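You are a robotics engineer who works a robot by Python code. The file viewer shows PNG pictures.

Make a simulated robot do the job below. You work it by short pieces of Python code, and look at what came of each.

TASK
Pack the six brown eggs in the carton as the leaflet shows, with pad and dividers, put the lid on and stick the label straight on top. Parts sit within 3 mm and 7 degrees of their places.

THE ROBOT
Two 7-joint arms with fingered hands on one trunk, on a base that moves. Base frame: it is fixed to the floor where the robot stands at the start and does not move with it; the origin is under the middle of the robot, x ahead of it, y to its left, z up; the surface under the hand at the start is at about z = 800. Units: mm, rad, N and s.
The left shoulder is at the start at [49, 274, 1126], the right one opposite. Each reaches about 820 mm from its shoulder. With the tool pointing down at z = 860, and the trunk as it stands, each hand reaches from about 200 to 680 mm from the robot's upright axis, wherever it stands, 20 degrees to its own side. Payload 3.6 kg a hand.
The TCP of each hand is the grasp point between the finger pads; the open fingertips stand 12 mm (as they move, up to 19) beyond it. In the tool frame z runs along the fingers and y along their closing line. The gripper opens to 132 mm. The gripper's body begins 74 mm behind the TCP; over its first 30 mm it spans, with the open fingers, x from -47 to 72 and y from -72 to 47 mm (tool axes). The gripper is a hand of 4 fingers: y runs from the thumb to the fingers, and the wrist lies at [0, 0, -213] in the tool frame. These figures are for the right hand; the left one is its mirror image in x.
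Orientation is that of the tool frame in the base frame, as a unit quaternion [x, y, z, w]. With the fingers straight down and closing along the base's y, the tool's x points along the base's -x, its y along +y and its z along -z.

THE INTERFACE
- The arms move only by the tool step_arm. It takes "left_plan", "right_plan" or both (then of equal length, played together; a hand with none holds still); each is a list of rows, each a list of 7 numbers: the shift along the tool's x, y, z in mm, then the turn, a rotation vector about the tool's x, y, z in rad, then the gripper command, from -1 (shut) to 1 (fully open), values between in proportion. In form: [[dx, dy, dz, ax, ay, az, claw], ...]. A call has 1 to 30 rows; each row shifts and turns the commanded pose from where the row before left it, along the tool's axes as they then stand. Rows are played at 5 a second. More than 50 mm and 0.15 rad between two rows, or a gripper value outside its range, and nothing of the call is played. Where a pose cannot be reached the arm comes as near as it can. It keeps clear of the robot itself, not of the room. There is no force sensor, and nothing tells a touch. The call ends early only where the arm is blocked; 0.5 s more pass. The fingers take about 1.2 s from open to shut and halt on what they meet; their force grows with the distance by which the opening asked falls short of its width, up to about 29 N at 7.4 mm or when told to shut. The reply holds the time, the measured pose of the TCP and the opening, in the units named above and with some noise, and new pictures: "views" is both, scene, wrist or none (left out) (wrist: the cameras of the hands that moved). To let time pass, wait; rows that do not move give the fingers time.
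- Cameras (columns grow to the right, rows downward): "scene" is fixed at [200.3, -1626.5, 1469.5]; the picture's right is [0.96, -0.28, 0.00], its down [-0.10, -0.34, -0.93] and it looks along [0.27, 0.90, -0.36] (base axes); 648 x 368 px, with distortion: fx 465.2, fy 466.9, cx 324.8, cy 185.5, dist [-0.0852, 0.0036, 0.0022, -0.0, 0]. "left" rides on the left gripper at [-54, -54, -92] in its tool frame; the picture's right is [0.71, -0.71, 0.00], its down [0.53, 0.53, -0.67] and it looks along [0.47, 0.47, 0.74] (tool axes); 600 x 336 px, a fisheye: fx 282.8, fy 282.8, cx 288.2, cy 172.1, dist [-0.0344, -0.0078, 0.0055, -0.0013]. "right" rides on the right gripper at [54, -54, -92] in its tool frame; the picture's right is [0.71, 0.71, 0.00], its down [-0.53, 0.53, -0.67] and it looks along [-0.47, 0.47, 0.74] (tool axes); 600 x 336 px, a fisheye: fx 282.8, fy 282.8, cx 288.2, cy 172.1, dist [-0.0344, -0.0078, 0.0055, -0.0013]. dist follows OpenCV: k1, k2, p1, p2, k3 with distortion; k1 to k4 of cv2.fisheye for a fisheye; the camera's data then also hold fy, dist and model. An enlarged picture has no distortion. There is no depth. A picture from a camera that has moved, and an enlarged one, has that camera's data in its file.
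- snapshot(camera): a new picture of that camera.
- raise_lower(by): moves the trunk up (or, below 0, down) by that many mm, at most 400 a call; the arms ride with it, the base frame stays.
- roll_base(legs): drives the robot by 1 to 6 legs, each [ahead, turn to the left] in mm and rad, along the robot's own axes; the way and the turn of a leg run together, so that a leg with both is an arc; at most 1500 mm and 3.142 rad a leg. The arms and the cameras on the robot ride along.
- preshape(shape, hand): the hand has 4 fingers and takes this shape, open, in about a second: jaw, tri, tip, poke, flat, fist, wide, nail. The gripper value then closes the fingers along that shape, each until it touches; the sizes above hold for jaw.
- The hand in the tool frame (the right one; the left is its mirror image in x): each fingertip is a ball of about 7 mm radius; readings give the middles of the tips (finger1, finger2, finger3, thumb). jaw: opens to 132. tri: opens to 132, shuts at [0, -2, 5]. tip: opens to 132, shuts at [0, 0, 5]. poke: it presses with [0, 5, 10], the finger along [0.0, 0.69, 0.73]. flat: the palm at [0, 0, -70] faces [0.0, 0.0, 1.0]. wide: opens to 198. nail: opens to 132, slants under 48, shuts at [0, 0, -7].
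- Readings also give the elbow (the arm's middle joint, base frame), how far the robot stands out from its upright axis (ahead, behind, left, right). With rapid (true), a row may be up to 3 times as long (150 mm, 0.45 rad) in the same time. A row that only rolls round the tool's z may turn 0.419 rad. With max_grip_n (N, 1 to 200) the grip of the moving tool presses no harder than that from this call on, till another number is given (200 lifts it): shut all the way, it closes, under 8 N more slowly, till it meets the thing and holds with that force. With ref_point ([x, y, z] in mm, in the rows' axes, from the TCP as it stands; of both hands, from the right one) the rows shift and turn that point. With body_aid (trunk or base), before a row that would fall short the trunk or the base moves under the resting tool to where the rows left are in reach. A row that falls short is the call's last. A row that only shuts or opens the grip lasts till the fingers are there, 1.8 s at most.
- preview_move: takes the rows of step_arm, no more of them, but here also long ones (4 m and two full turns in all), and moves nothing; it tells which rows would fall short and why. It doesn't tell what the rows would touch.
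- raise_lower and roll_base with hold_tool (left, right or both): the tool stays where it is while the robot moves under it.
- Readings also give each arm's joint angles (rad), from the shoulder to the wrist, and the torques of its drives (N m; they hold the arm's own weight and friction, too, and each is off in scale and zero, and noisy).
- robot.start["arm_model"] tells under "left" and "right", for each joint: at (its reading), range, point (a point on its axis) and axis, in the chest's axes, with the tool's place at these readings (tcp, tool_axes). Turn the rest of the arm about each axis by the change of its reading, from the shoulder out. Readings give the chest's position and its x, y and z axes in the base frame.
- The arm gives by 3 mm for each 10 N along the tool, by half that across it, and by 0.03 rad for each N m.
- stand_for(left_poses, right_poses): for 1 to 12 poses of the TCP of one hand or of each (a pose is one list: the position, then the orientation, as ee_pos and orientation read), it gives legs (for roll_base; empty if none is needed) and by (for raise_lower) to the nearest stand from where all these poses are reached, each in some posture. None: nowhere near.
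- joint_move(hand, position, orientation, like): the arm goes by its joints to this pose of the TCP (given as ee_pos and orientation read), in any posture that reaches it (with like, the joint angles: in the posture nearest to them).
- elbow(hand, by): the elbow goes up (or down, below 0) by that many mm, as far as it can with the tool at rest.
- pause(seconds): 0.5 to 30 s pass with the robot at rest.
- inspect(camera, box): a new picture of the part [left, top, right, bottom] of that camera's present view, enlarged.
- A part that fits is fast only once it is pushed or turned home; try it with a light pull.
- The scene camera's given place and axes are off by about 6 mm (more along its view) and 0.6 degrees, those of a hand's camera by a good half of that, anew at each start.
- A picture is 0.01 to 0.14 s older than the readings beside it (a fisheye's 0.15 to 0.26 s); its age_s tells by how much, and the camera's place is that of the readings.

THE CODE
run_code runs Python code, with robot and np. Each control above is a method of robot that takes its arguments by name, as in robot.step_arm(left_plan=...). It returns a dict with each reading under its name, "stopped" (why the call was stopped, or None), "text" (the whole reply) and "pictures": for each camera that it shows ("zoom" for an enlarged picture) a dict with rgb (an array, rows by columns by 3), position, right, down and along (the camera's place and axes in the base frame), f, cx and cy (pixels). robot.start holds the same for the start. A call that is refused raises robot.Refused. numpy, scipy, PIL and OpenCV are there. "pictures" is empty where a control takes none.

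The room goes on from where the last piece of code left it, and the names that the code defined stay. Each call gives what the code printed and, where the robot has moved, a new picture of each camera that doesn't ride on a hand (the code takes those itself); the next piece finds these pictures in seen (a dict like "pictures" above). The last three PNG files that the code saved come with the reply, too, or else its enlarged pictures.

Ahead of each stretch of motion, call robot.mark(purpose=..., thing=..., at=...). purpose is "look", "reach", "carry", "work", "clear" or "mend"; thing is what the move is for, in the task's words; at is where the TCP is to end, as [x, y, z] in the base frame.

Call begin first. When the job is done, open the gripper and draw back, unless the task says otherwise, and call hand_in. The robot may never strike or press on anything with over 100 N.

Request:
begin()

```text
The code runs in /workdir/runs/start0.
t: 0.0
left_ee_pos: [419.3, -23.7, 1131.1]
left_orientation: [0.0, 1.0, 0.0, 0.0]
left_finger_gap: 132.0
left_shape: jaw
left_fingertips: [[-73.1, -0.1, 5.2], [0.5, 73.0, 5.0], [73.1, -0.2, 5.1], [0.7, -73.6, 4.1]]
left_joint angles: [2.105, 0.443, -1.262, 1.244, -1.103, 1.763, -0.255]
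left_joint torques: [13.5, 5.64, 5.07, -0.87, -0.03, -0.11, 0.07]
left_elbow: [321.7, 241.1, 1278.5]
right_ee_pos: [315.6, -321.0, 1068.3]
right_orientation: [0.001, 1.0, -0.001, -0.001]
right_finger_gap: 132.2
right_shape: jaw
right_fingertips: [[71.4, 0.0, 5.0], [-0.7, 72.4, 4.8], [-71.7, -0.1, 4.8], [-0.3, -72.4, 5.0]]
right_joint angles: [1.196, 1.442, -0.456, 2.222, -1.087, 1.972, 2.759]
right_joint torques: [9.31, 5.46, 2.82, -2.45, 0.0, 0.09, -0.03]
right_elbow: [191.2, -553.5, 1159.3]
trunk travel left (down, up): [-375.0, 301.0]
robot x, y, heading: [1.1, 2.3, -0.001]
stands out: [499.0, 250.0, 340.0, 623.0]
chest position: [12.7, -0.2, 1097.9]
chest axes: [[0.9987, 0.0, -0.0501], [0.0, 1.0, 0.0], [0.0501, 0.0, 0.9987]]
at 0 s; pictures: scene
```

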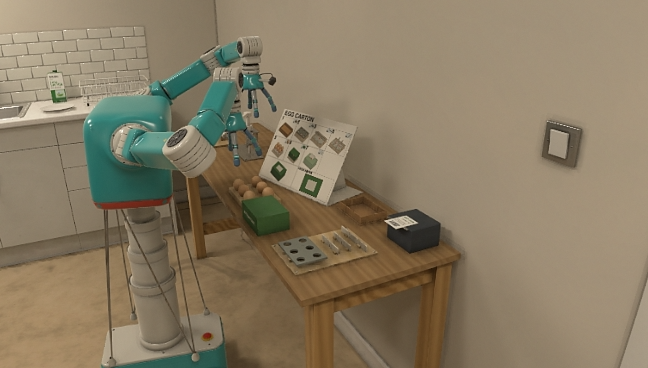

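```python
from PIL import Image
import json
def save(p,name,scale=1):
    im=Image.fromarray(p['rgb'])
    if scale!=1: im=im.resize((int(im.width*scale),int(im.height*scale)),Image.LANCZOS)
    im.save(name)
print(robot.start.keys())
print({k:v for k,v in robot.start['pictures']['scene'].items() if k!='rgb'})
r=robot.inspect(camera='scene',box=[250,100,370,210]); zl=r['pictures']['zoom']; save(zl,'z1.png'); print({k:v for k,v in zl.items() if k!='rgb'},zl['rgb'].shape)
r=robot.snapshot(camera='left'); L0=r['pictures']['left']; save(L0,'l0.png',2)
r=robot.snapshot(camera='right'); R0=r['pictures']['right']; save(R0,'r0.png',2)
print({k:v for k,v in R0.items() if k!='rgb'})
print(robot.start['arm_model'])
```

```text
dict_keys(['stopped', 'text', 't', 'left_ee_pos', 'left_orientation', 'left_finger_gap', 'left_shape', 'left_fingertips', 'left_joint angles', 'left_joint torques', 'left_elbow', 'right_ee_pos', 'right_orientation', 'right_finger_gap', 'right_shape', 'right_fingertips', 'right_joint angles', 'right_joint torques', 'right_elbow', 'trunk travel left (down, up)', 'robot x, y, heading', 'stands out', 'chest position', 'chest axes', 'pictures', 'arm_model'])
{'position': array([  200.3, -1626.5,  1469.5]), 'right': array([ 0.9587, -0.2845,  0.    ]), 'down': array([-0.1012, -0.341 , -0.9346]), 'along': array([ 0.2659,  0.896 , -0.3557]), 'f': 465.2, 'cx': 324.8, 'cy': 185.5, 'fy': 466.9, 'dist': array([-0.0852,  0.0036,  0.0022, -0.    ,  0.    ]), 'model': 'radial', 'age_s': 0.047}
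{'position': array([  200.3, -1626.5,  1469.5]), 'right': array([ 0.9587, -0.2845,  0.    ]), 'down': array([-0.1012, -0.341 , -0.9346]), 'along': array([ 0.2659,  0.896 , -0.3557]), 'f': 1570.4, 'cx': 374.3, 'cy': 289.5, 'age_s': 0.047} (372, 648, 3)
{'position': array([ 259.5, -376.2, 1160.6]), 'right': array([-0.7065,  0.7077,  0.0012]), 'down': array([0.5276, 0.5255, 0.6675]), 'along': array([ 0.4717,  0.4722, -0.7447]), 'f': 282.8, 'cx': 288.2, 'cy': 172.1, 'fy': 282.8, 'dist': array([-0.0344, -0.0078,  0.0055, -0.0013]), 'model': 'fisheye', 'age_s': 0.255}
{'left': {'at': [2.10487, 0.44349, -1.26205, 1.24442, -1.10322, 1.76296, -0.25412], 'range': [[-1.15192, 2.96706], [-0.40143, 2.56563], [-2.56563, 2.56563], [0.03491, 2.51327], [-2.86234, 2.86234], [-2.00713, 2.00713], [-3.00197, 3.00197]], 'point': [[19.0, 214.6, 1.5], [36.3, 273.7, 30.4], [116.0, 272.6, 79.5], [300.8, 240.8, 195.1], [346.6, 162.2, 228.0], [393.1, -23.8, 267.9], [395.9, -23.8, 213.0]], 'axis': [[0.0002, -0.9554, -0.2955], [-0.5097, -0.2543, 0.8219], [-0.8515, 0.0122, -0.5243], [0.5231, -0.0516, -0.8507], [-0.2376, 0.9498, -0.2037], [0.9664, 0.2523, 0.0491], [-0.0509, 0.0004, 0.9987]], 'slides': [False, False, False, False, False, False, False], 'tcp': [404.0, -23.8, 55.3], 'tool_axes': [[-0.9987, -0.0009, -0.0509], [-0.0008, 1.0, -0.0004], [0.0509, -0.0004, -0.9987]]}, 'right': {'at': [1.19555, 1.44217, -0.45483, 2.22146, -1.08786, 1.97135, 2.75954], 'range': [[-1.15192, 2.96706], [-0.40143, 2.56563], [-2.56563, 2.56563], [0.03491, 2.51327], [-2.86234, 2.86234], [-2.00713, 2.00713], [-3.00197, 3.00197]], 'point': [[19.0, -214.5, 1.5], [37.7, -278.8, 13.7], [73.9, -364.3, 25.2], [178.7, -552.9, 69.9], [229.9, -488.7, 120.9], [293.2, -321.3, 200.6], [295.9, -321.3, 145.6]], 'axis': [[-0.0003, -0.9553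, 0.2956], [-0.3657, -0.275, -0.8892], [0.3866, -0.9139, 0.1236], [-0.5998, -0.1474, 0.7864], [0.3232, 0.8545, 0.4067], [-0.9268, 0.3727, -0.0465], [0.0501, 0.0, -0.9987]], 'slides': [False, False, False, False, False, False, False], 'tcp': [303.8, -321.3, -12.1], 'tool_axes': [[-0.9987, -0.0001, -0.0501], [-0.0001, 1.0, 0.0], [0.0501, 0.0, -0.9987]]}}
at 0 s; pictures: z1.png, l0.png, r0.png
```

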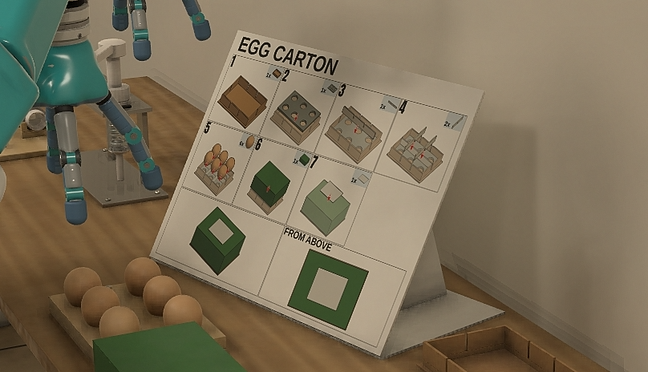

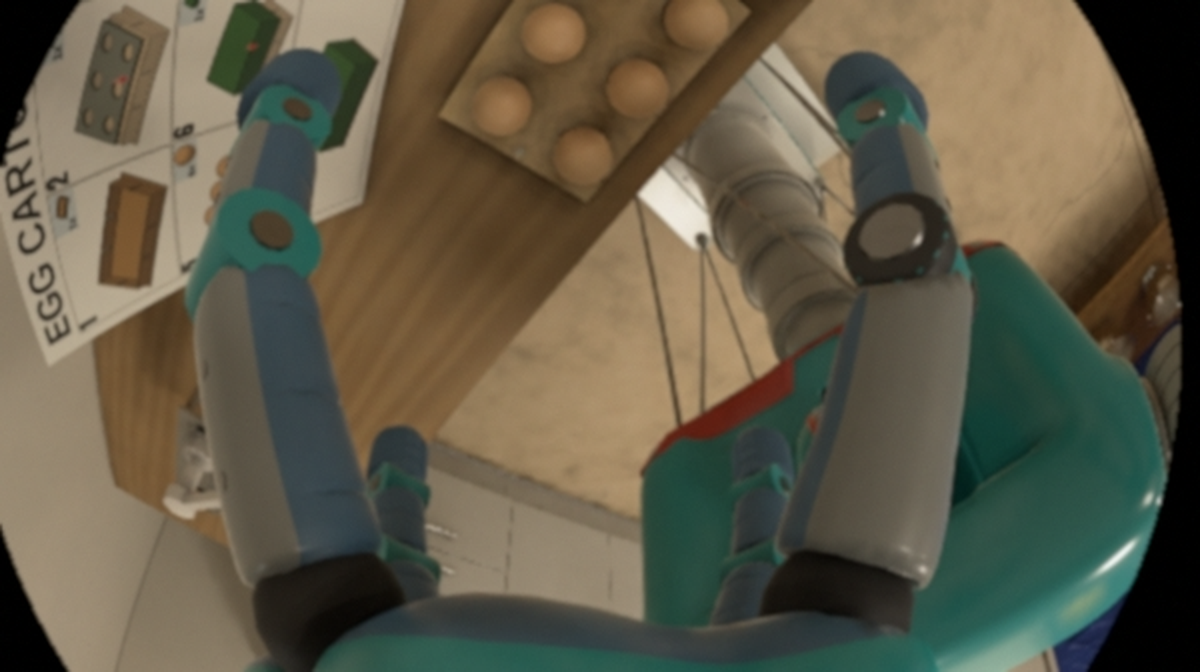

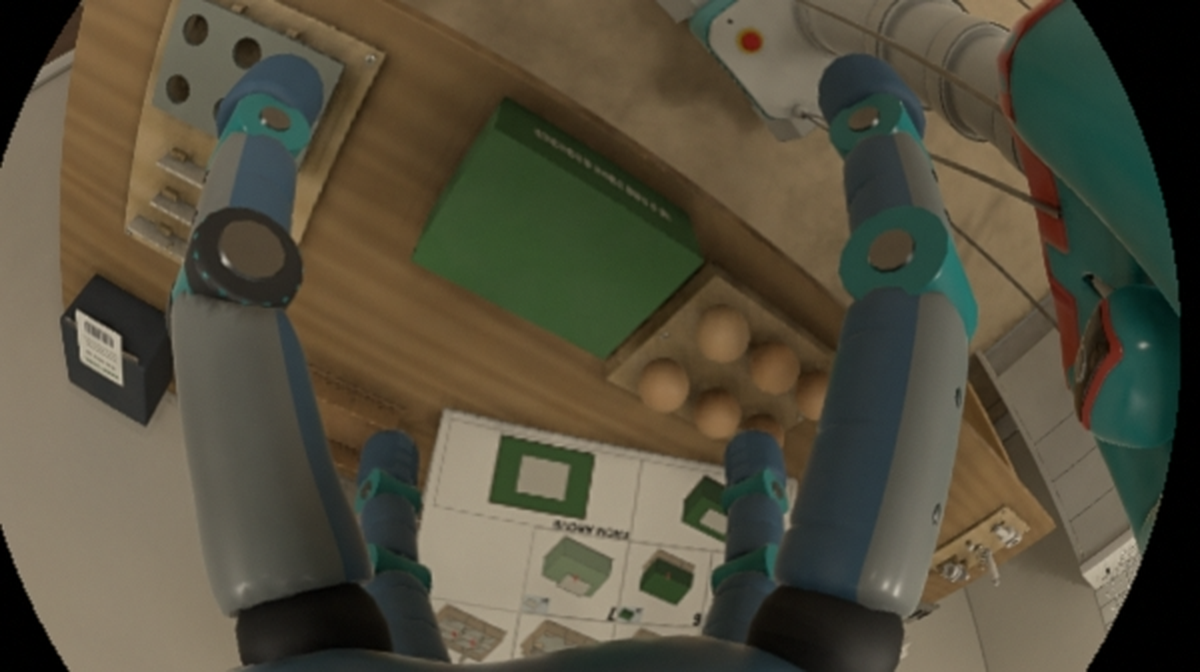

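```python
def zoom(cam,box,name,scale=1.5):
    r=robot.inspect(camera=cam,box=box); z=r['pictures']['zoom']; save(z,name,scale); return z
zoom('scene',[272,112,322,152],'z1.png',2)
zoom('scene',[305,120,355,160],'z2.png',2)
zoom('scene',[262,138,332,200],'z3.png',2)
```

```text
at 0 s; pictures: z1.png, z2.png, z3.png
```

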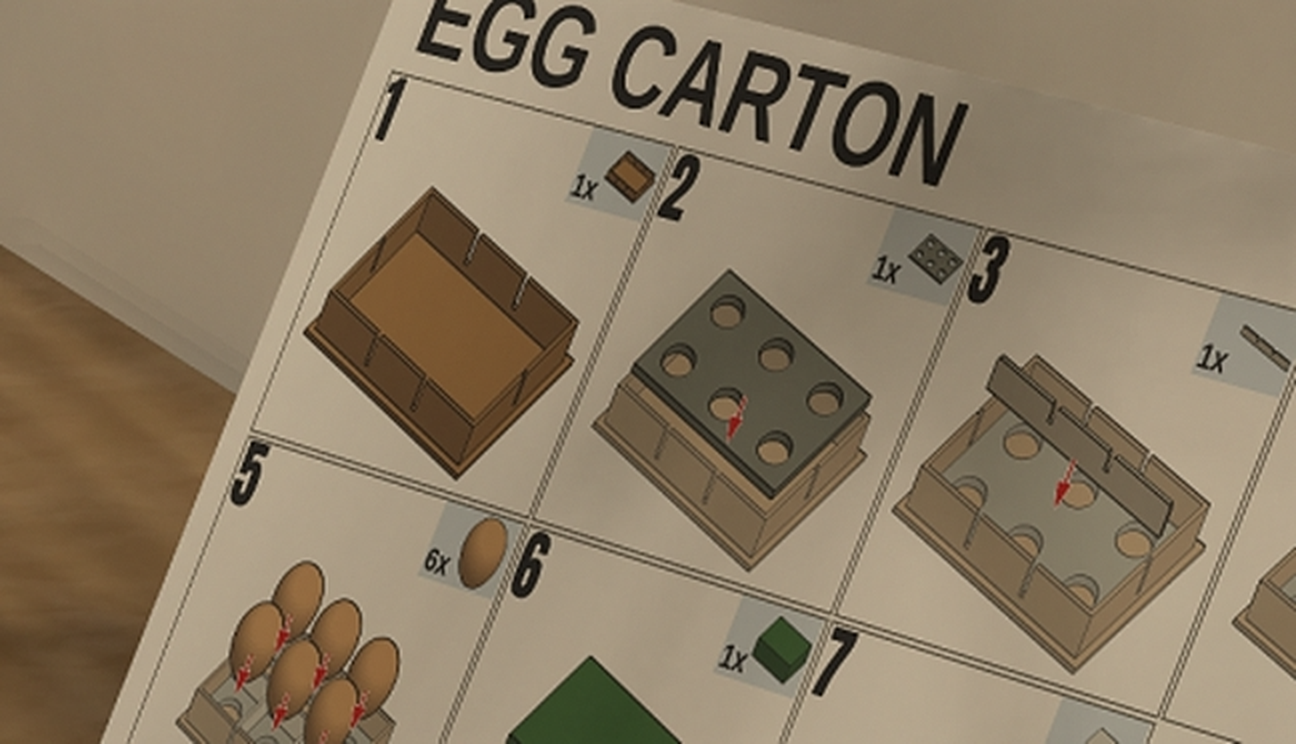

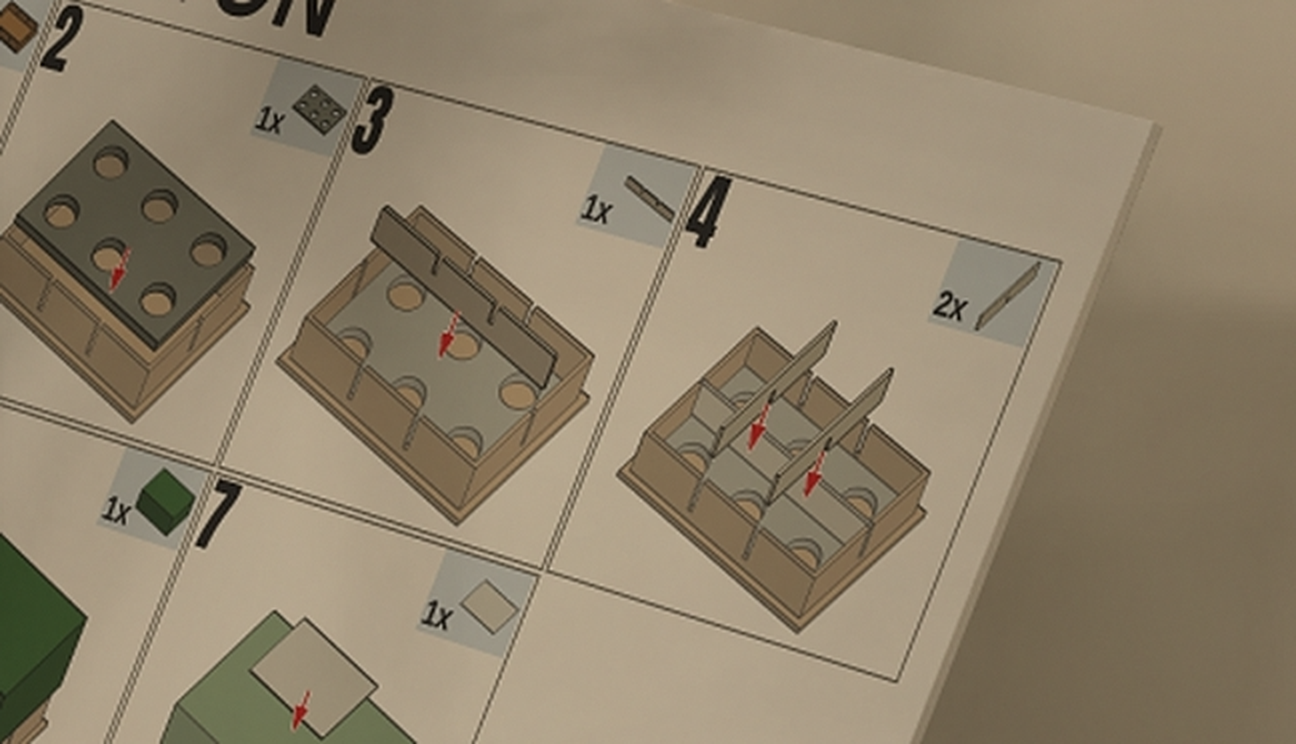

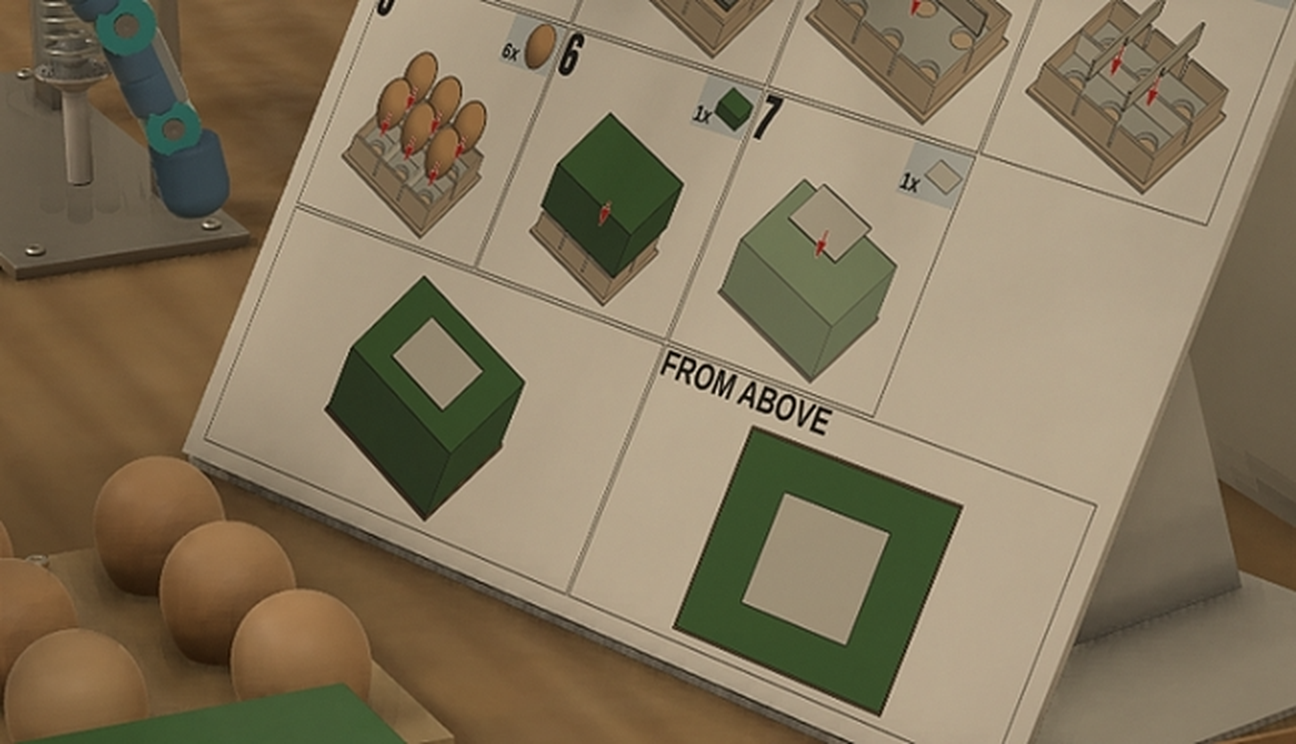

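```python
S1=zoom('scene',[270,215,380,280],'z1.png',2)
S2=zoom('scene',[330,185,450,255],'z2.png',2)
S3=zoom('scene',[215,165,315,240],'z3.png',2)
```

```text
at 0 s; pictures: z1.png, z2.png, z3.png
```

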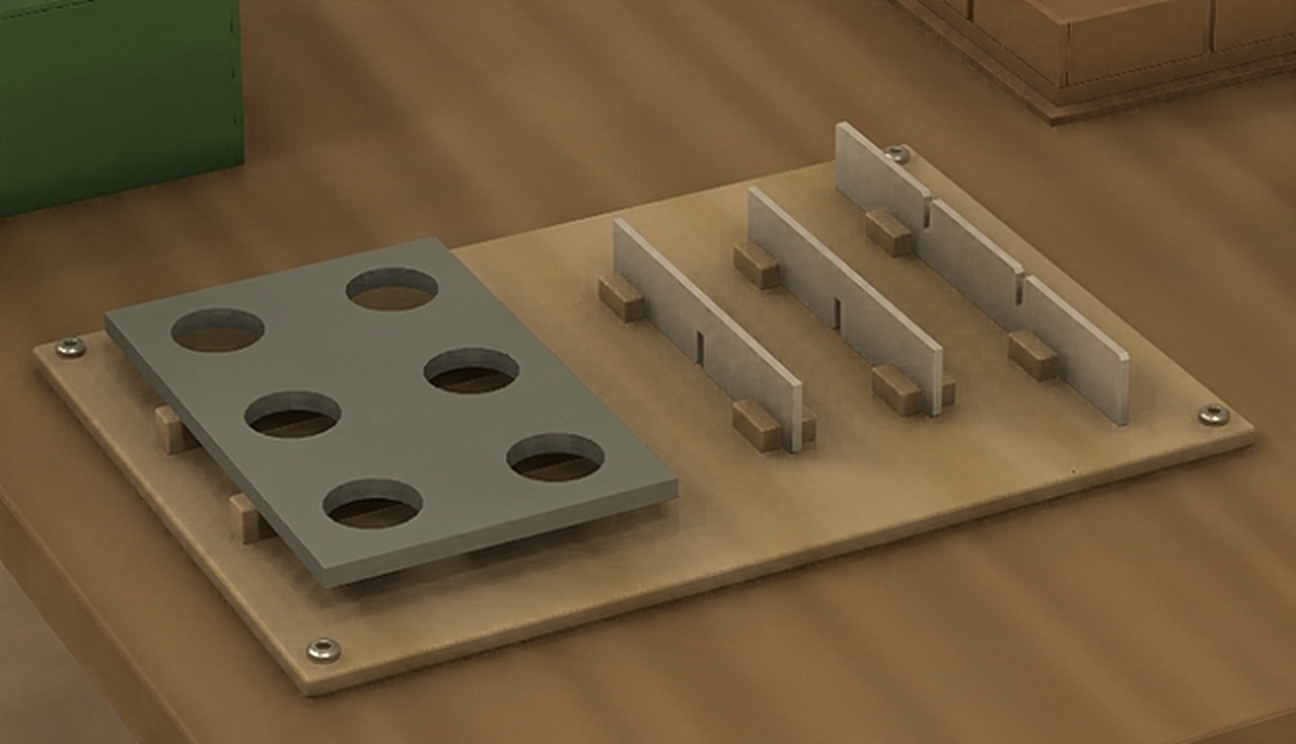

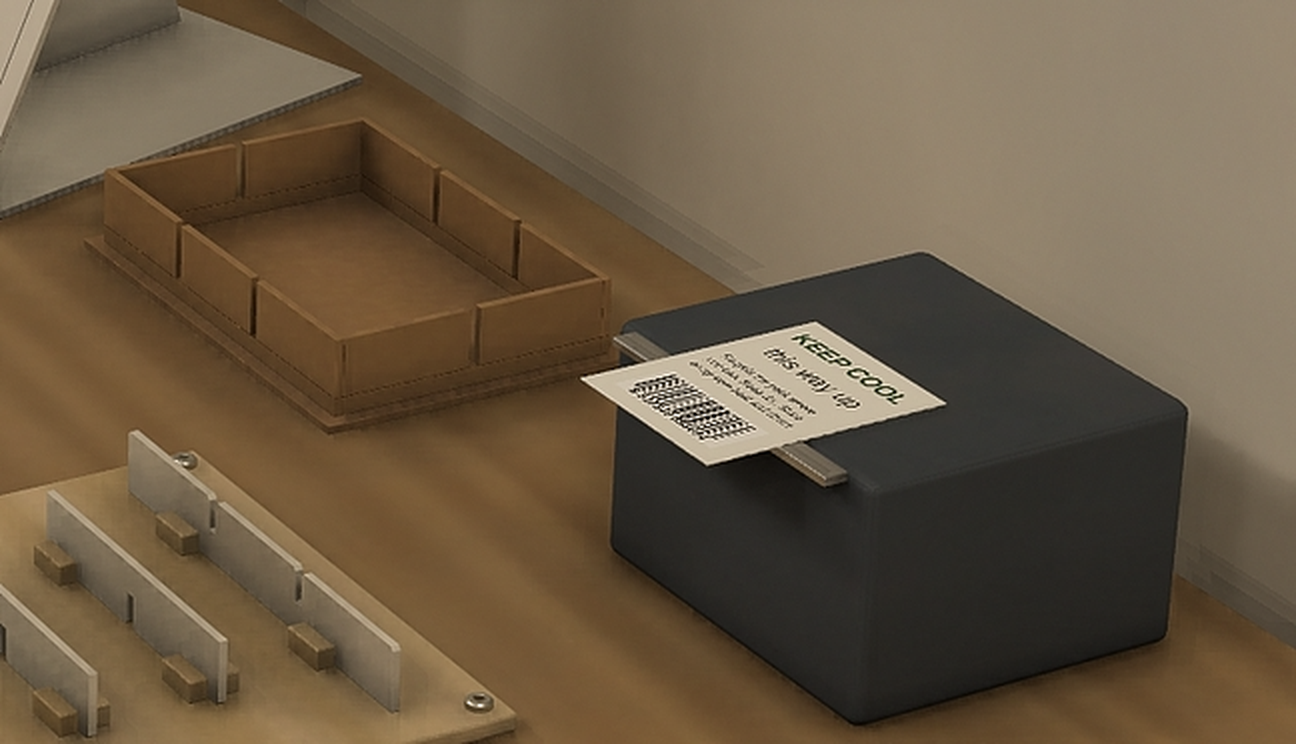

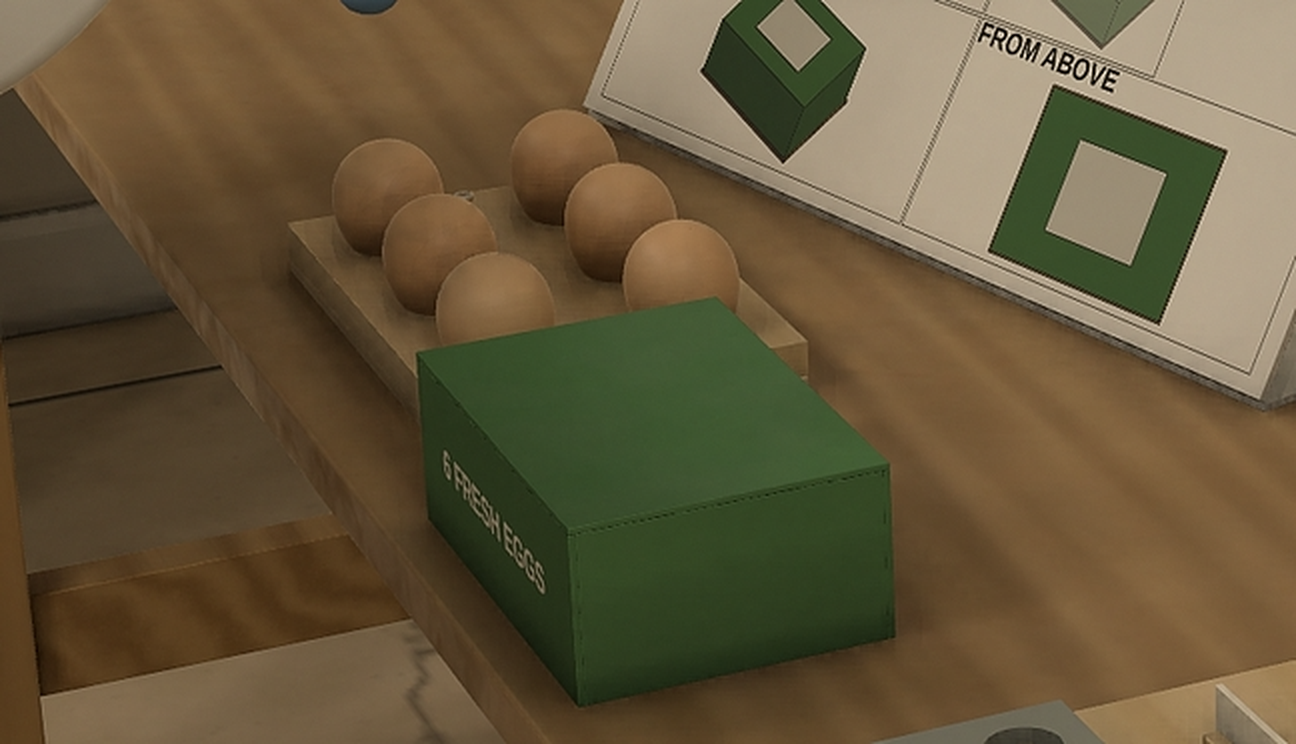

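```python
import cv2
from scipy.spatial.transform import Rotation as Rot
from scipy.optimize import least_squares
np.set_printoptions(precision=2,suppress=True,linewidth=150)
def camR(p): return np.array([p['right'],p['down'],p['along']],float)  # base->cam
def ray(p,u,v):
    fx=p['f']; fy=p.get('fy',fx); m=p.get('model')
    if m=='fisheye':
        x=(u-p['cx'])/fx; y=(v-p['cy'])/fy; td=np.hypot(x,y); k=p['dist']; t=td
        for _ in range(20):
            g=t*(1+k[0]*t**2+k[1]*t**4+k[2]*t**6+k[3]*t**8)-td
            dg=1+3*k[0]*t**2+5*k[1]*t**4+7*k[2]*t**6+9*k[3]*t**8
            t-=g/dg
        d=np.array([np.sin(t)*x/max(td,1e-9),np.sin(t)*y/max(td,1e-9),np.cos(t)])
    elif m=='radial':
        K=np.array([[fx,0,p['cx']],[0,fy,p['cy']],[0,0,1.]])
        q=cv2.undistortPoints(np.array([[[u,v]]],float),K,np.array(p['dist'],float))[0,0]
        d=np.array([q[0],q[1],1.])
    else:
        d=np.array([(u-p['cx'])/fx,(v-p['cy'])/fy,1.])
    d=camR(p).T@d
    return np.array(p['position'],float),d/np.linalg.norm(d)
def proj(p,X):
    X=np.atleast_2d(np.array(X,float)); c=(X-p['position'])@camR(p).T
    fx=p['f']; fy=p.get('fy',fx); m=p.get('model')
    if m=='fisheye':
        r=np.hypot(c[:,0],c[:,1]); t=np.arctan2(r,c[:,2]); k=p['dist']
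        td=t*(1+k[0]*t**2+k[1]*t**4+k[2]*t**6+k[3]*t**8)
        x=c[:,0]/np.maximum(r,1e-9)*td; y=c[:,1]/np.maximum(r,1e-9)*td
    else:
        x=c[:,0]/c[:,2]; y=c[:,1]/c[:,2]
        if m=='radial':
            k1,k2,p1,p2,k3=p['dist']; r2=x*x+y*y; s=1+k1*r2+k2*r2**2+k3*r2**3
            x,y=x*s+2*p1*x*y+p2*(r2+2*x*x), y*s+p1*(r2+2*y*y)+2*p2*x*y
    return np.c_[x*fx+p['cx'],y*fy+p['cy']]
def onz(p,u,v,z):
    o,d=ray(p,u,v); return o+d*(z-o[2])/d[2]
def tri(obs):
    A=np.zeros((3,3)); b=np.zeros(3); rs=[]
    for p,u,v in obs:
        o,d=ray(p,u,v); M=np.eye(3)-np.outer(d,d); A+=M; b+=M@o; rs.append((o,M))
    X=np.linalg.solve(A,b)
    return X,[round(float(np.linalg.norm(M@(X-o))),1) for o,M in rs]
def d2(u,s=2): return (u+0.5)/s-0.5
Ra=zoom('right',[40,0,210,140],'z1.png',2); print({k:v for k,v in Ra.items() if k!='rgb'},Ra['rgb'].shape)
Rb=zoom('right',[190,35,370,190],'z2.png',2)
Rc=zoom('right',[290,110,430,230],'z3.png',2)
for nm,p,pts,z in [('board',S1,[(35,350),(310,688),(1254,428),(905,146)],806),('carton base',S2,[(84,243),(331,428)],803),('lid base',S3,[(431,520),(581,705),(894,636)],800),('disp',S2,[(612,548),(858,724),(1166,638)],800)]:
    print(nm,[onz(p,d2(u),d2(v),z) for u,v in pts])
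```

```text
{'position': array([ 259.5, -376.2, 1160.6]), 'right': array([-0.71,  0.71,  0.  ]), 'down': array([0.53, 0.53, 0.67]), 'along': array([ 0.47,  0.47, -0.74]), 'f': 296.0, 'cx': 634.6, 'cy': 634.6, 'age_s': 0.255} (600, 600, 3)
board [array([ 399.07, -393.7 ,  806.  ]), array([ 430.47, -575.51,  806.  ]), array([ 689.14, -523.3 ,  806.  ]), array([ 657.44, -343.75,  806.  ])]
carton base [array([ 677.15, -175.31,  803.  ]), array([ 706.46, -333.63,  803.  ])]
lid base [array([ 343.7 , -154.41,  800.  ]), array([ 371.66, -308.75,  800.  ]), array([ 477.67, -288.63,  800.  ])]
disp [array([ 759.75, -428.14,  800.  ]), array([ 782.01, -545.42,  800.  ]), array([ 888.86, -524.99,  800.  ])]
at 0 s; pictures: z1.png, z2.png, z3.png
```

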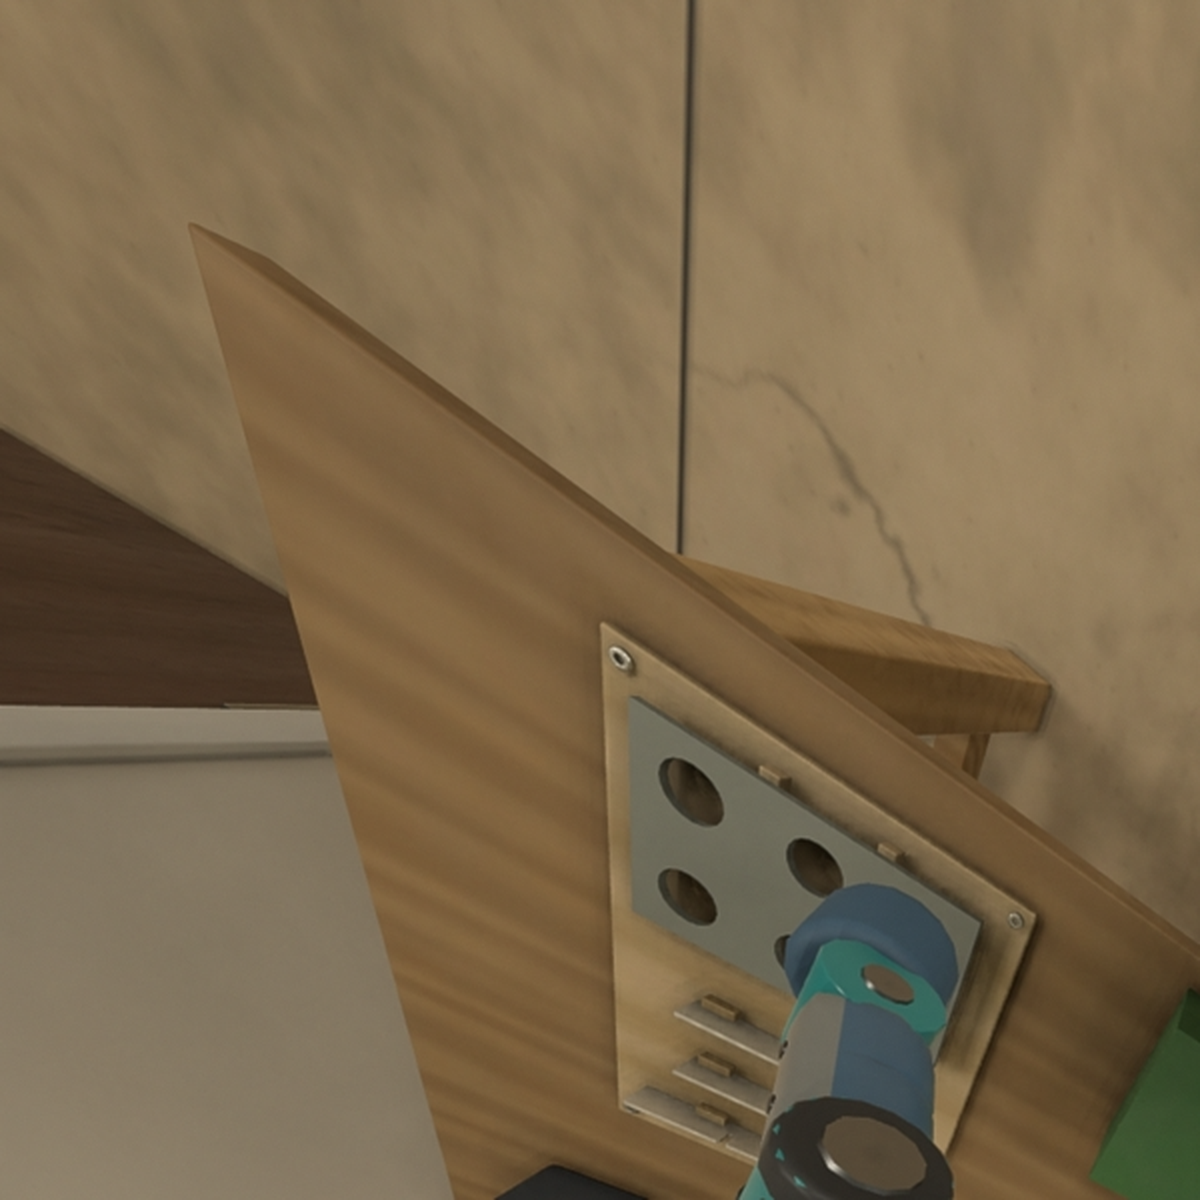

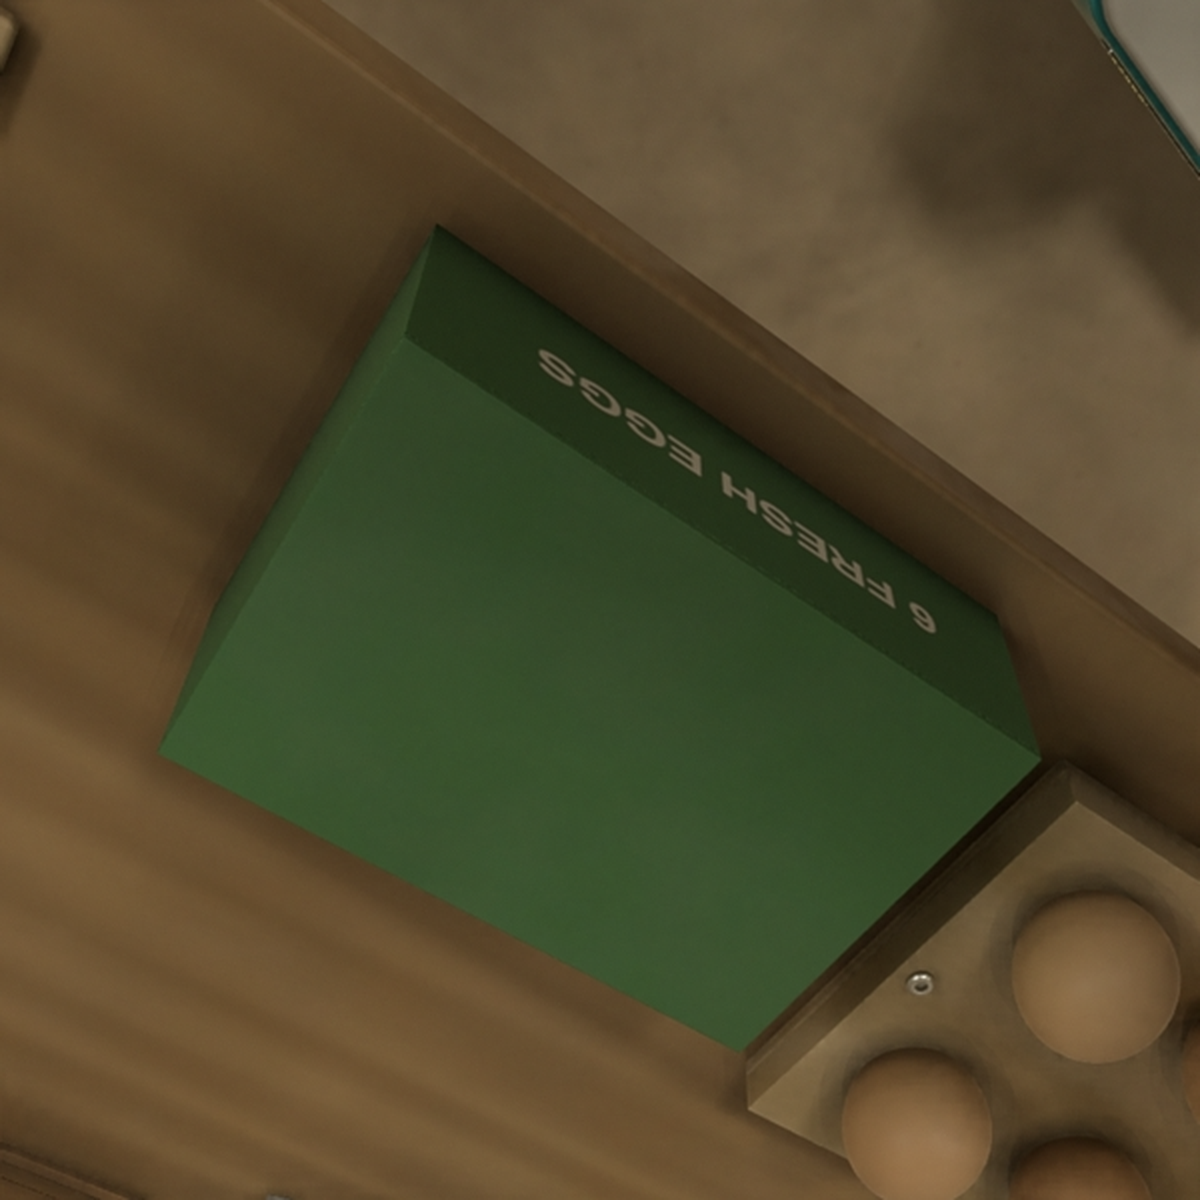

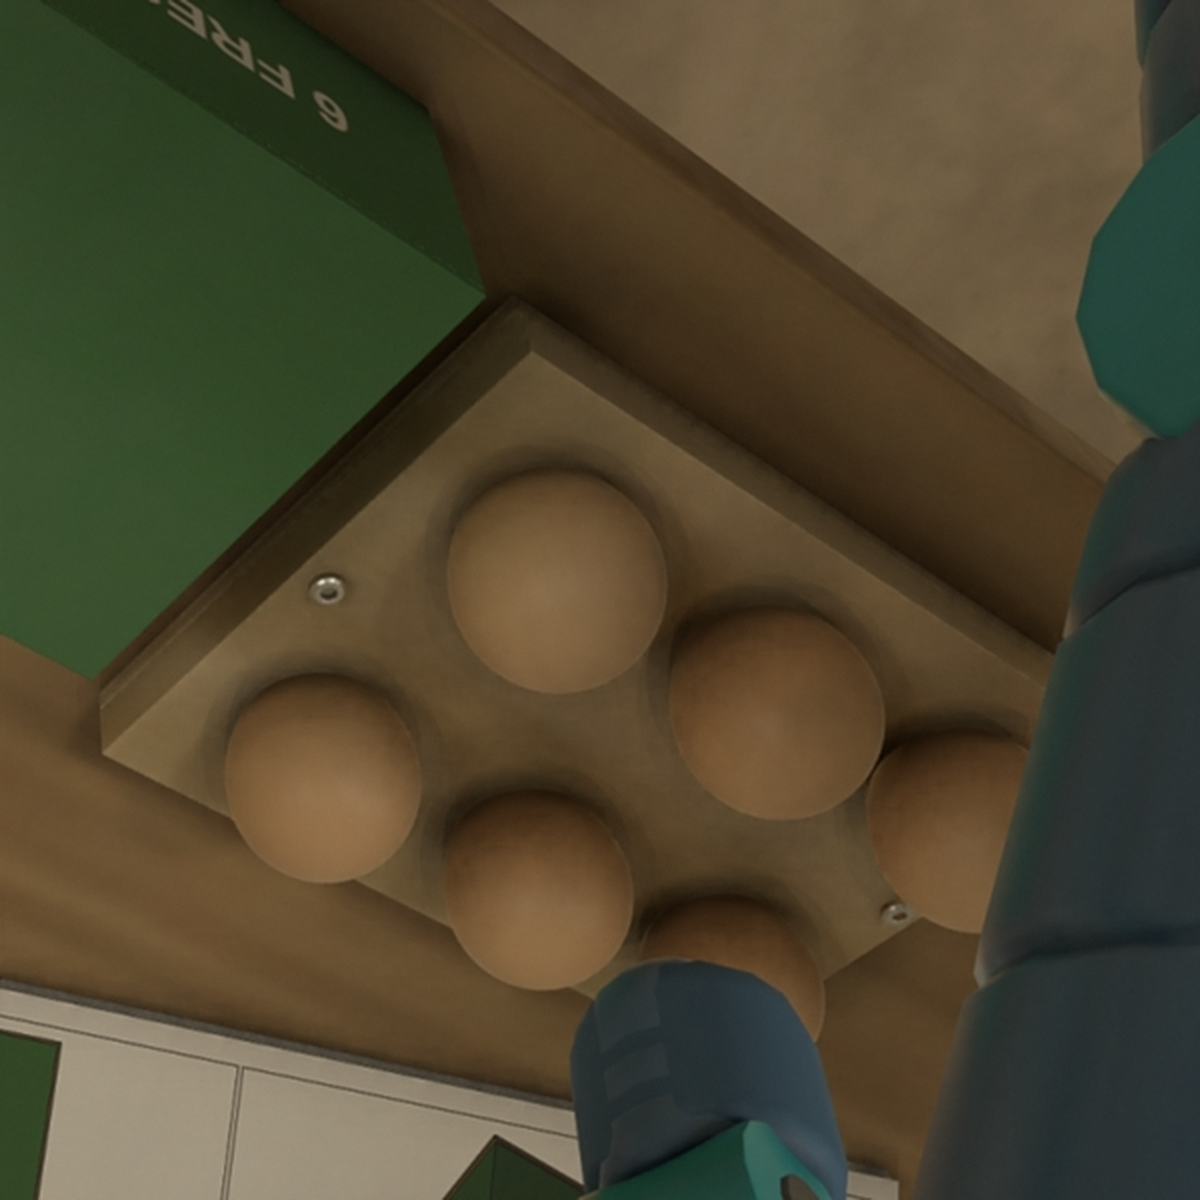

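```python
def T(*obs):
    return tri([(p,d2(u),d2(v)) for p,u,v in obs])
print('lid bottom near', T((S3,581,705),(Rb,437,225)))
print('lid bottom farleft', T((S3,431,520),(Rb,997,617)))
print('lid top near', T((S3,568,530),(Rb,405,338)))
print('lid top 2', T((S3,889,464),(Rb,158,751)))
print('lid top 3', T((S3,715,297),(Rb,742,1053)))
print('lid top 4', T((S3,416,353),(Rb,1041,759)))
print('screw1', T((S1,323,648),(Ra,620,657)))
print('screw2', T((S1,70,346),(Ra,1016,919)))
print('pad c1', T((S1,326,570),(Ra,631,698)))
print('pad c2', T((S1,678,478),(Ra,633,911)))
print('pad c3', T((S1,105,314),(Ra,980,922)))
print('div1 top', T((S1,798,385),(Ra,675,1014)))
print('div2 top', T((S1,938,349),(Ra,674,1072)))
La=zoom('left',[210,0,390,110],'z1.png',2)
Rd=zoom('right',[20,120,110,220],'z2.png',2)
Re=zoom('right',[130,160,230,260],'z3.png',2)
```

```text
lid bottom near (array([ 365.83, -334.79,  812.46]), [2.6, 2.6])
lid bottom farleft (array([ 338.67, -186.88,  814.34]), [1.9, 1.9])
lid top near (array([ 365.6 , -333.94,  872.14]), [2.0, 2.0])
lid top 2 (array([ 469.41, -316.29,  872.06]), [3.3, 3.3])
lid top 3 (array([ 440.88, -168.97,  875.29]), [3.4, 3.4])
lid top 4 (array([ 337.79, -188.35,  876.3 ]), [1.5, 1.5])
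screw1 (array([ 430.27, -579.46,  817.29]), [3.0, 3.0])
screw2 (array([ 401.35, -418.95,  818.2 ]), [3.0, 3.0])
pad c1 (array([ 434.64, -566.56,  830.07]), [2.6, 2.6])
pad c2 (array([ 524.98, -551.03,  830.65]), [3.1, 3.1])
pad c3 (array([ 409.29, -429.13,  831.46]), [2.7, 2.7])
div1 top (array([ 564.25, -523.4 ,  834.98]), [3.4, 3.4])
div2 top (array([ 603.14, -516.44,  834.97]), [3.8, 3.8])
at 0 s; pictures: z1.png, z2.png, z3.png
```

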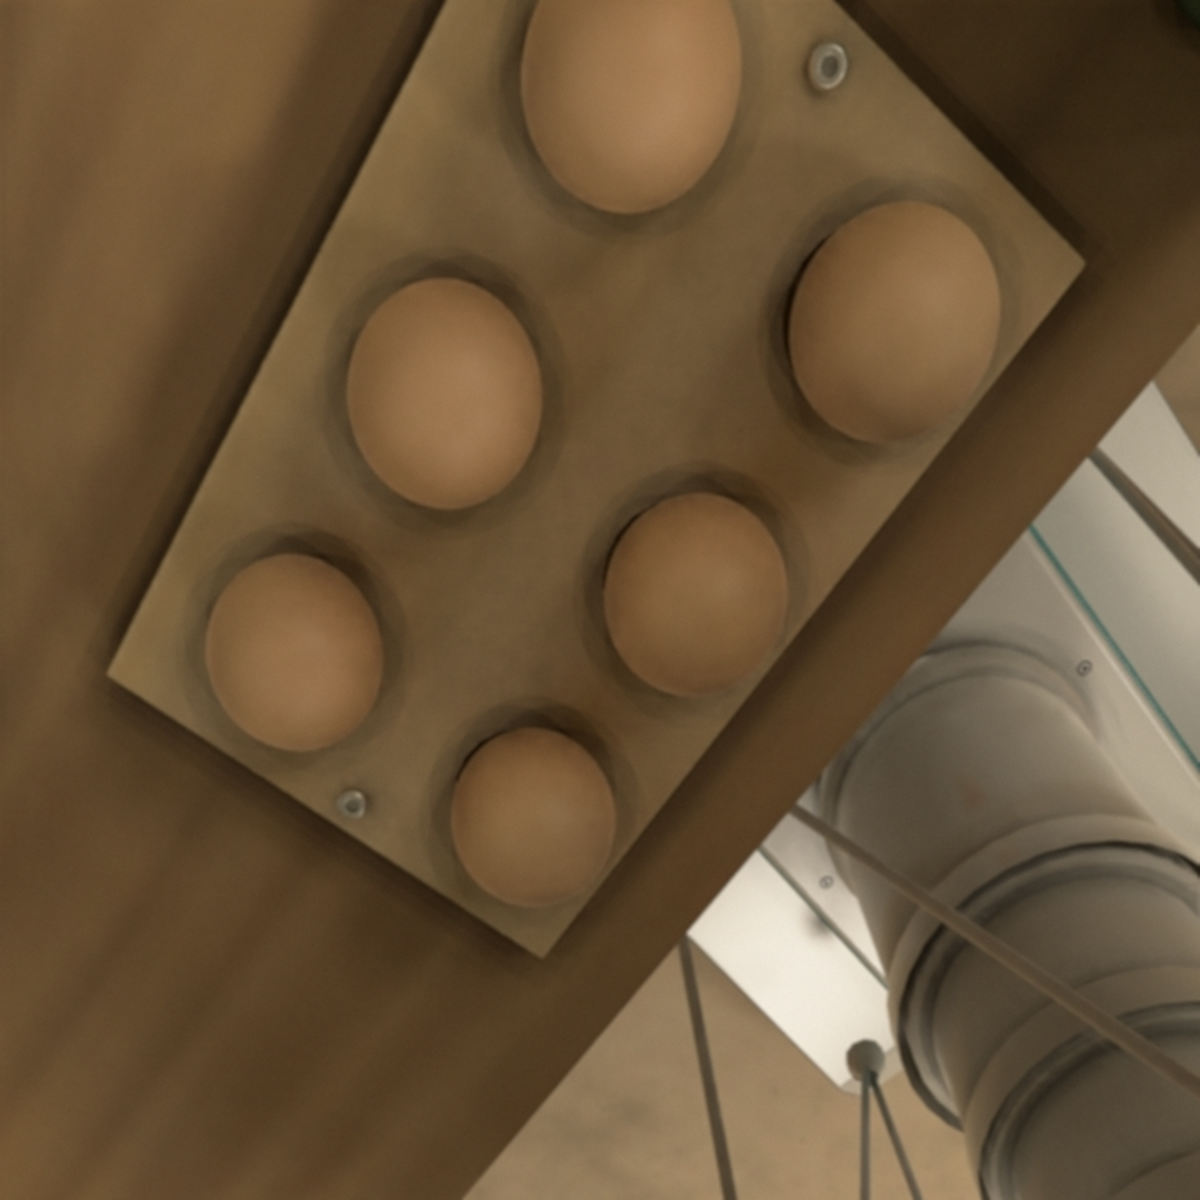

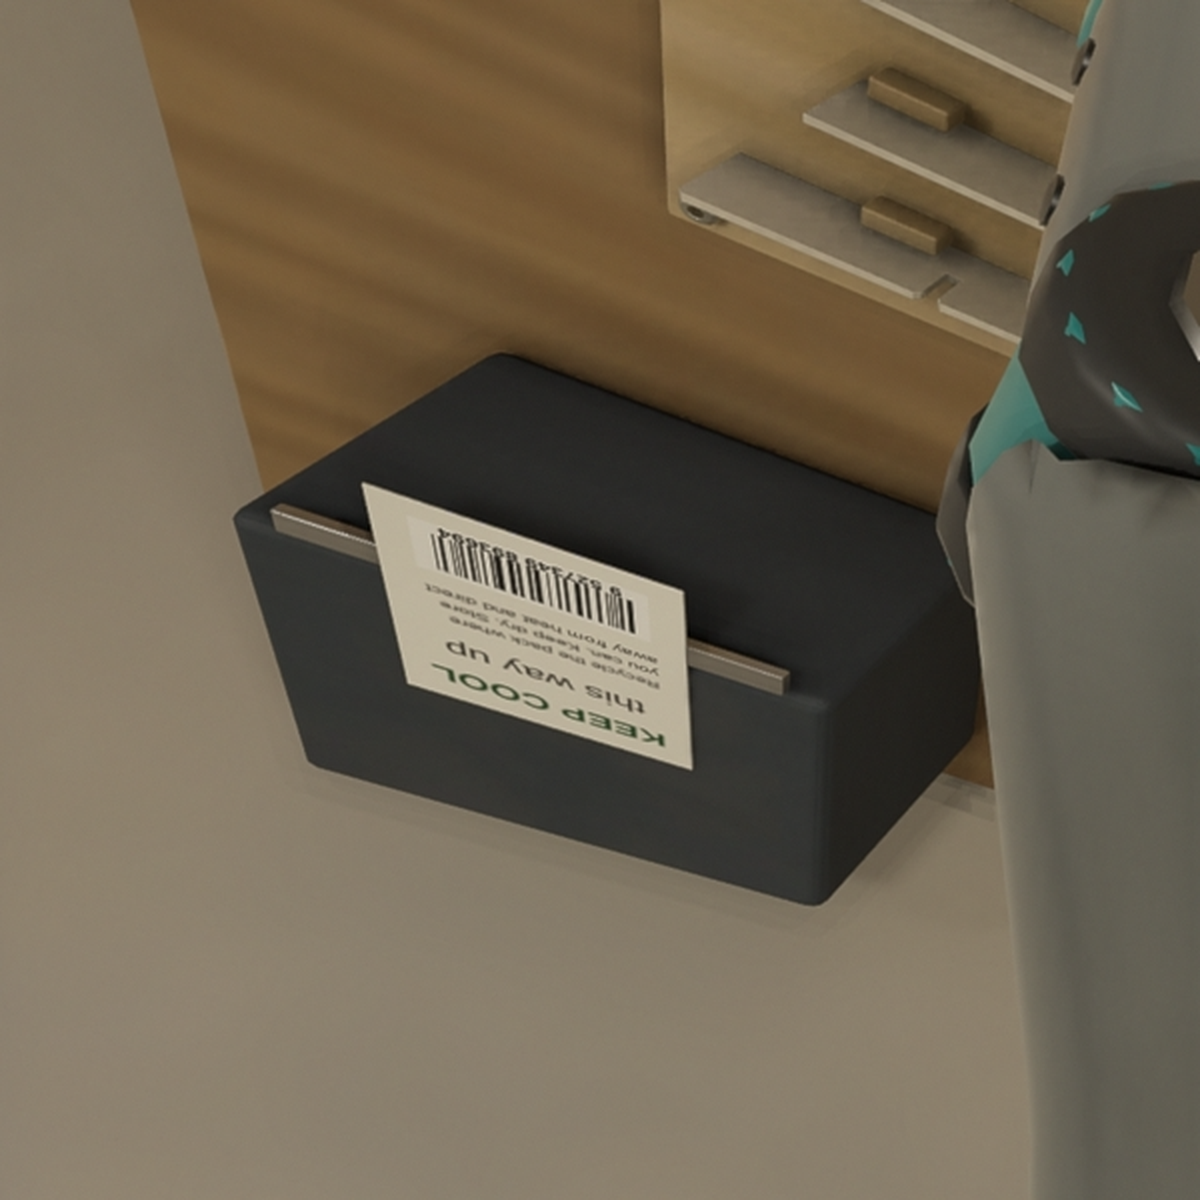

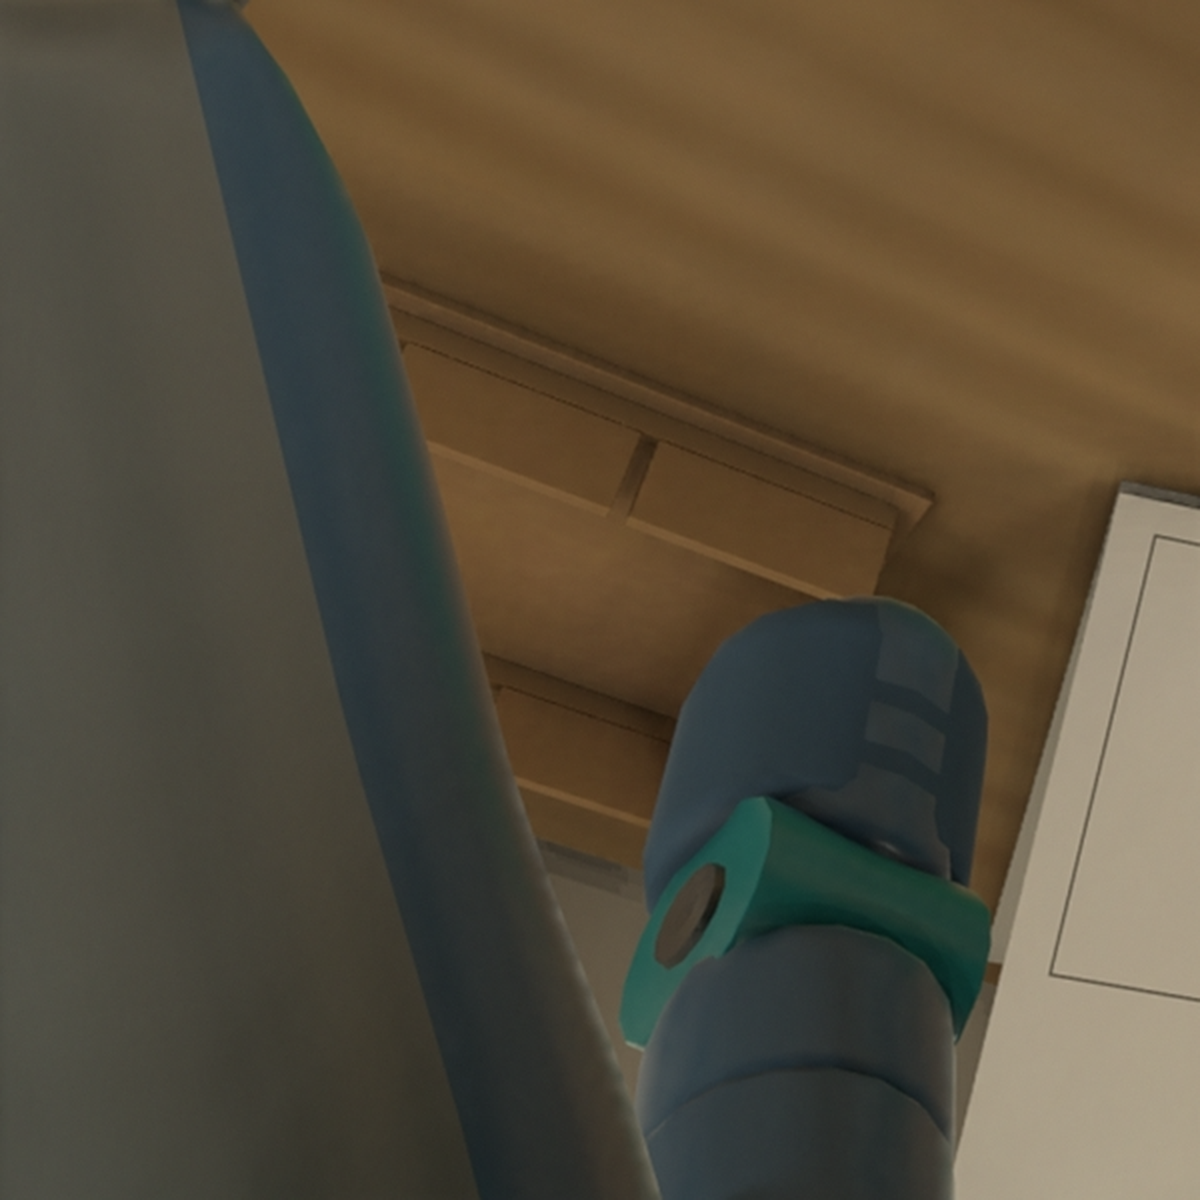

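```python
r=robot.snapshot(camera='right'); print(r['text'])
st=robot.start
for h,p in (('right',R0),('left',L0)):
    Rt=Rot.from_quat(st[h+'_orientation']).as_matrix()
    print(h,Rt.T@(p['position']-st[h+'_ee_pos']),(camR(p)@Rt).round(4).tolist())
S4=zoom('scene',[205,60,295,175],'z1.png',2)
S5=zoom('scene',[80,170,260,368],'z2.png',2)
S6=zoom('scene',[333,190,393,230],'z3.png',2)
print(S4['rgb'].shape,S5['rgb'].shape)
```

```text
taken
right [ 56.17 -55.5  -92.08] [[0.7079, 0.7063, -0.0012], [-0.5252, 0.5252, -0.6696], [-0.4722, 0.4746, 0.7428]]
left [-52.7 -54.2 -91.6] [[0.7072, -0.707, -0.0017], [0.5257, 0.5274, -0.6674], [0.4728, 0.471, 0.7447]]
(372, 648, 3) (372, 648, 3)
at 0 s; pictures: z1.png, z2.png, z3.png
```

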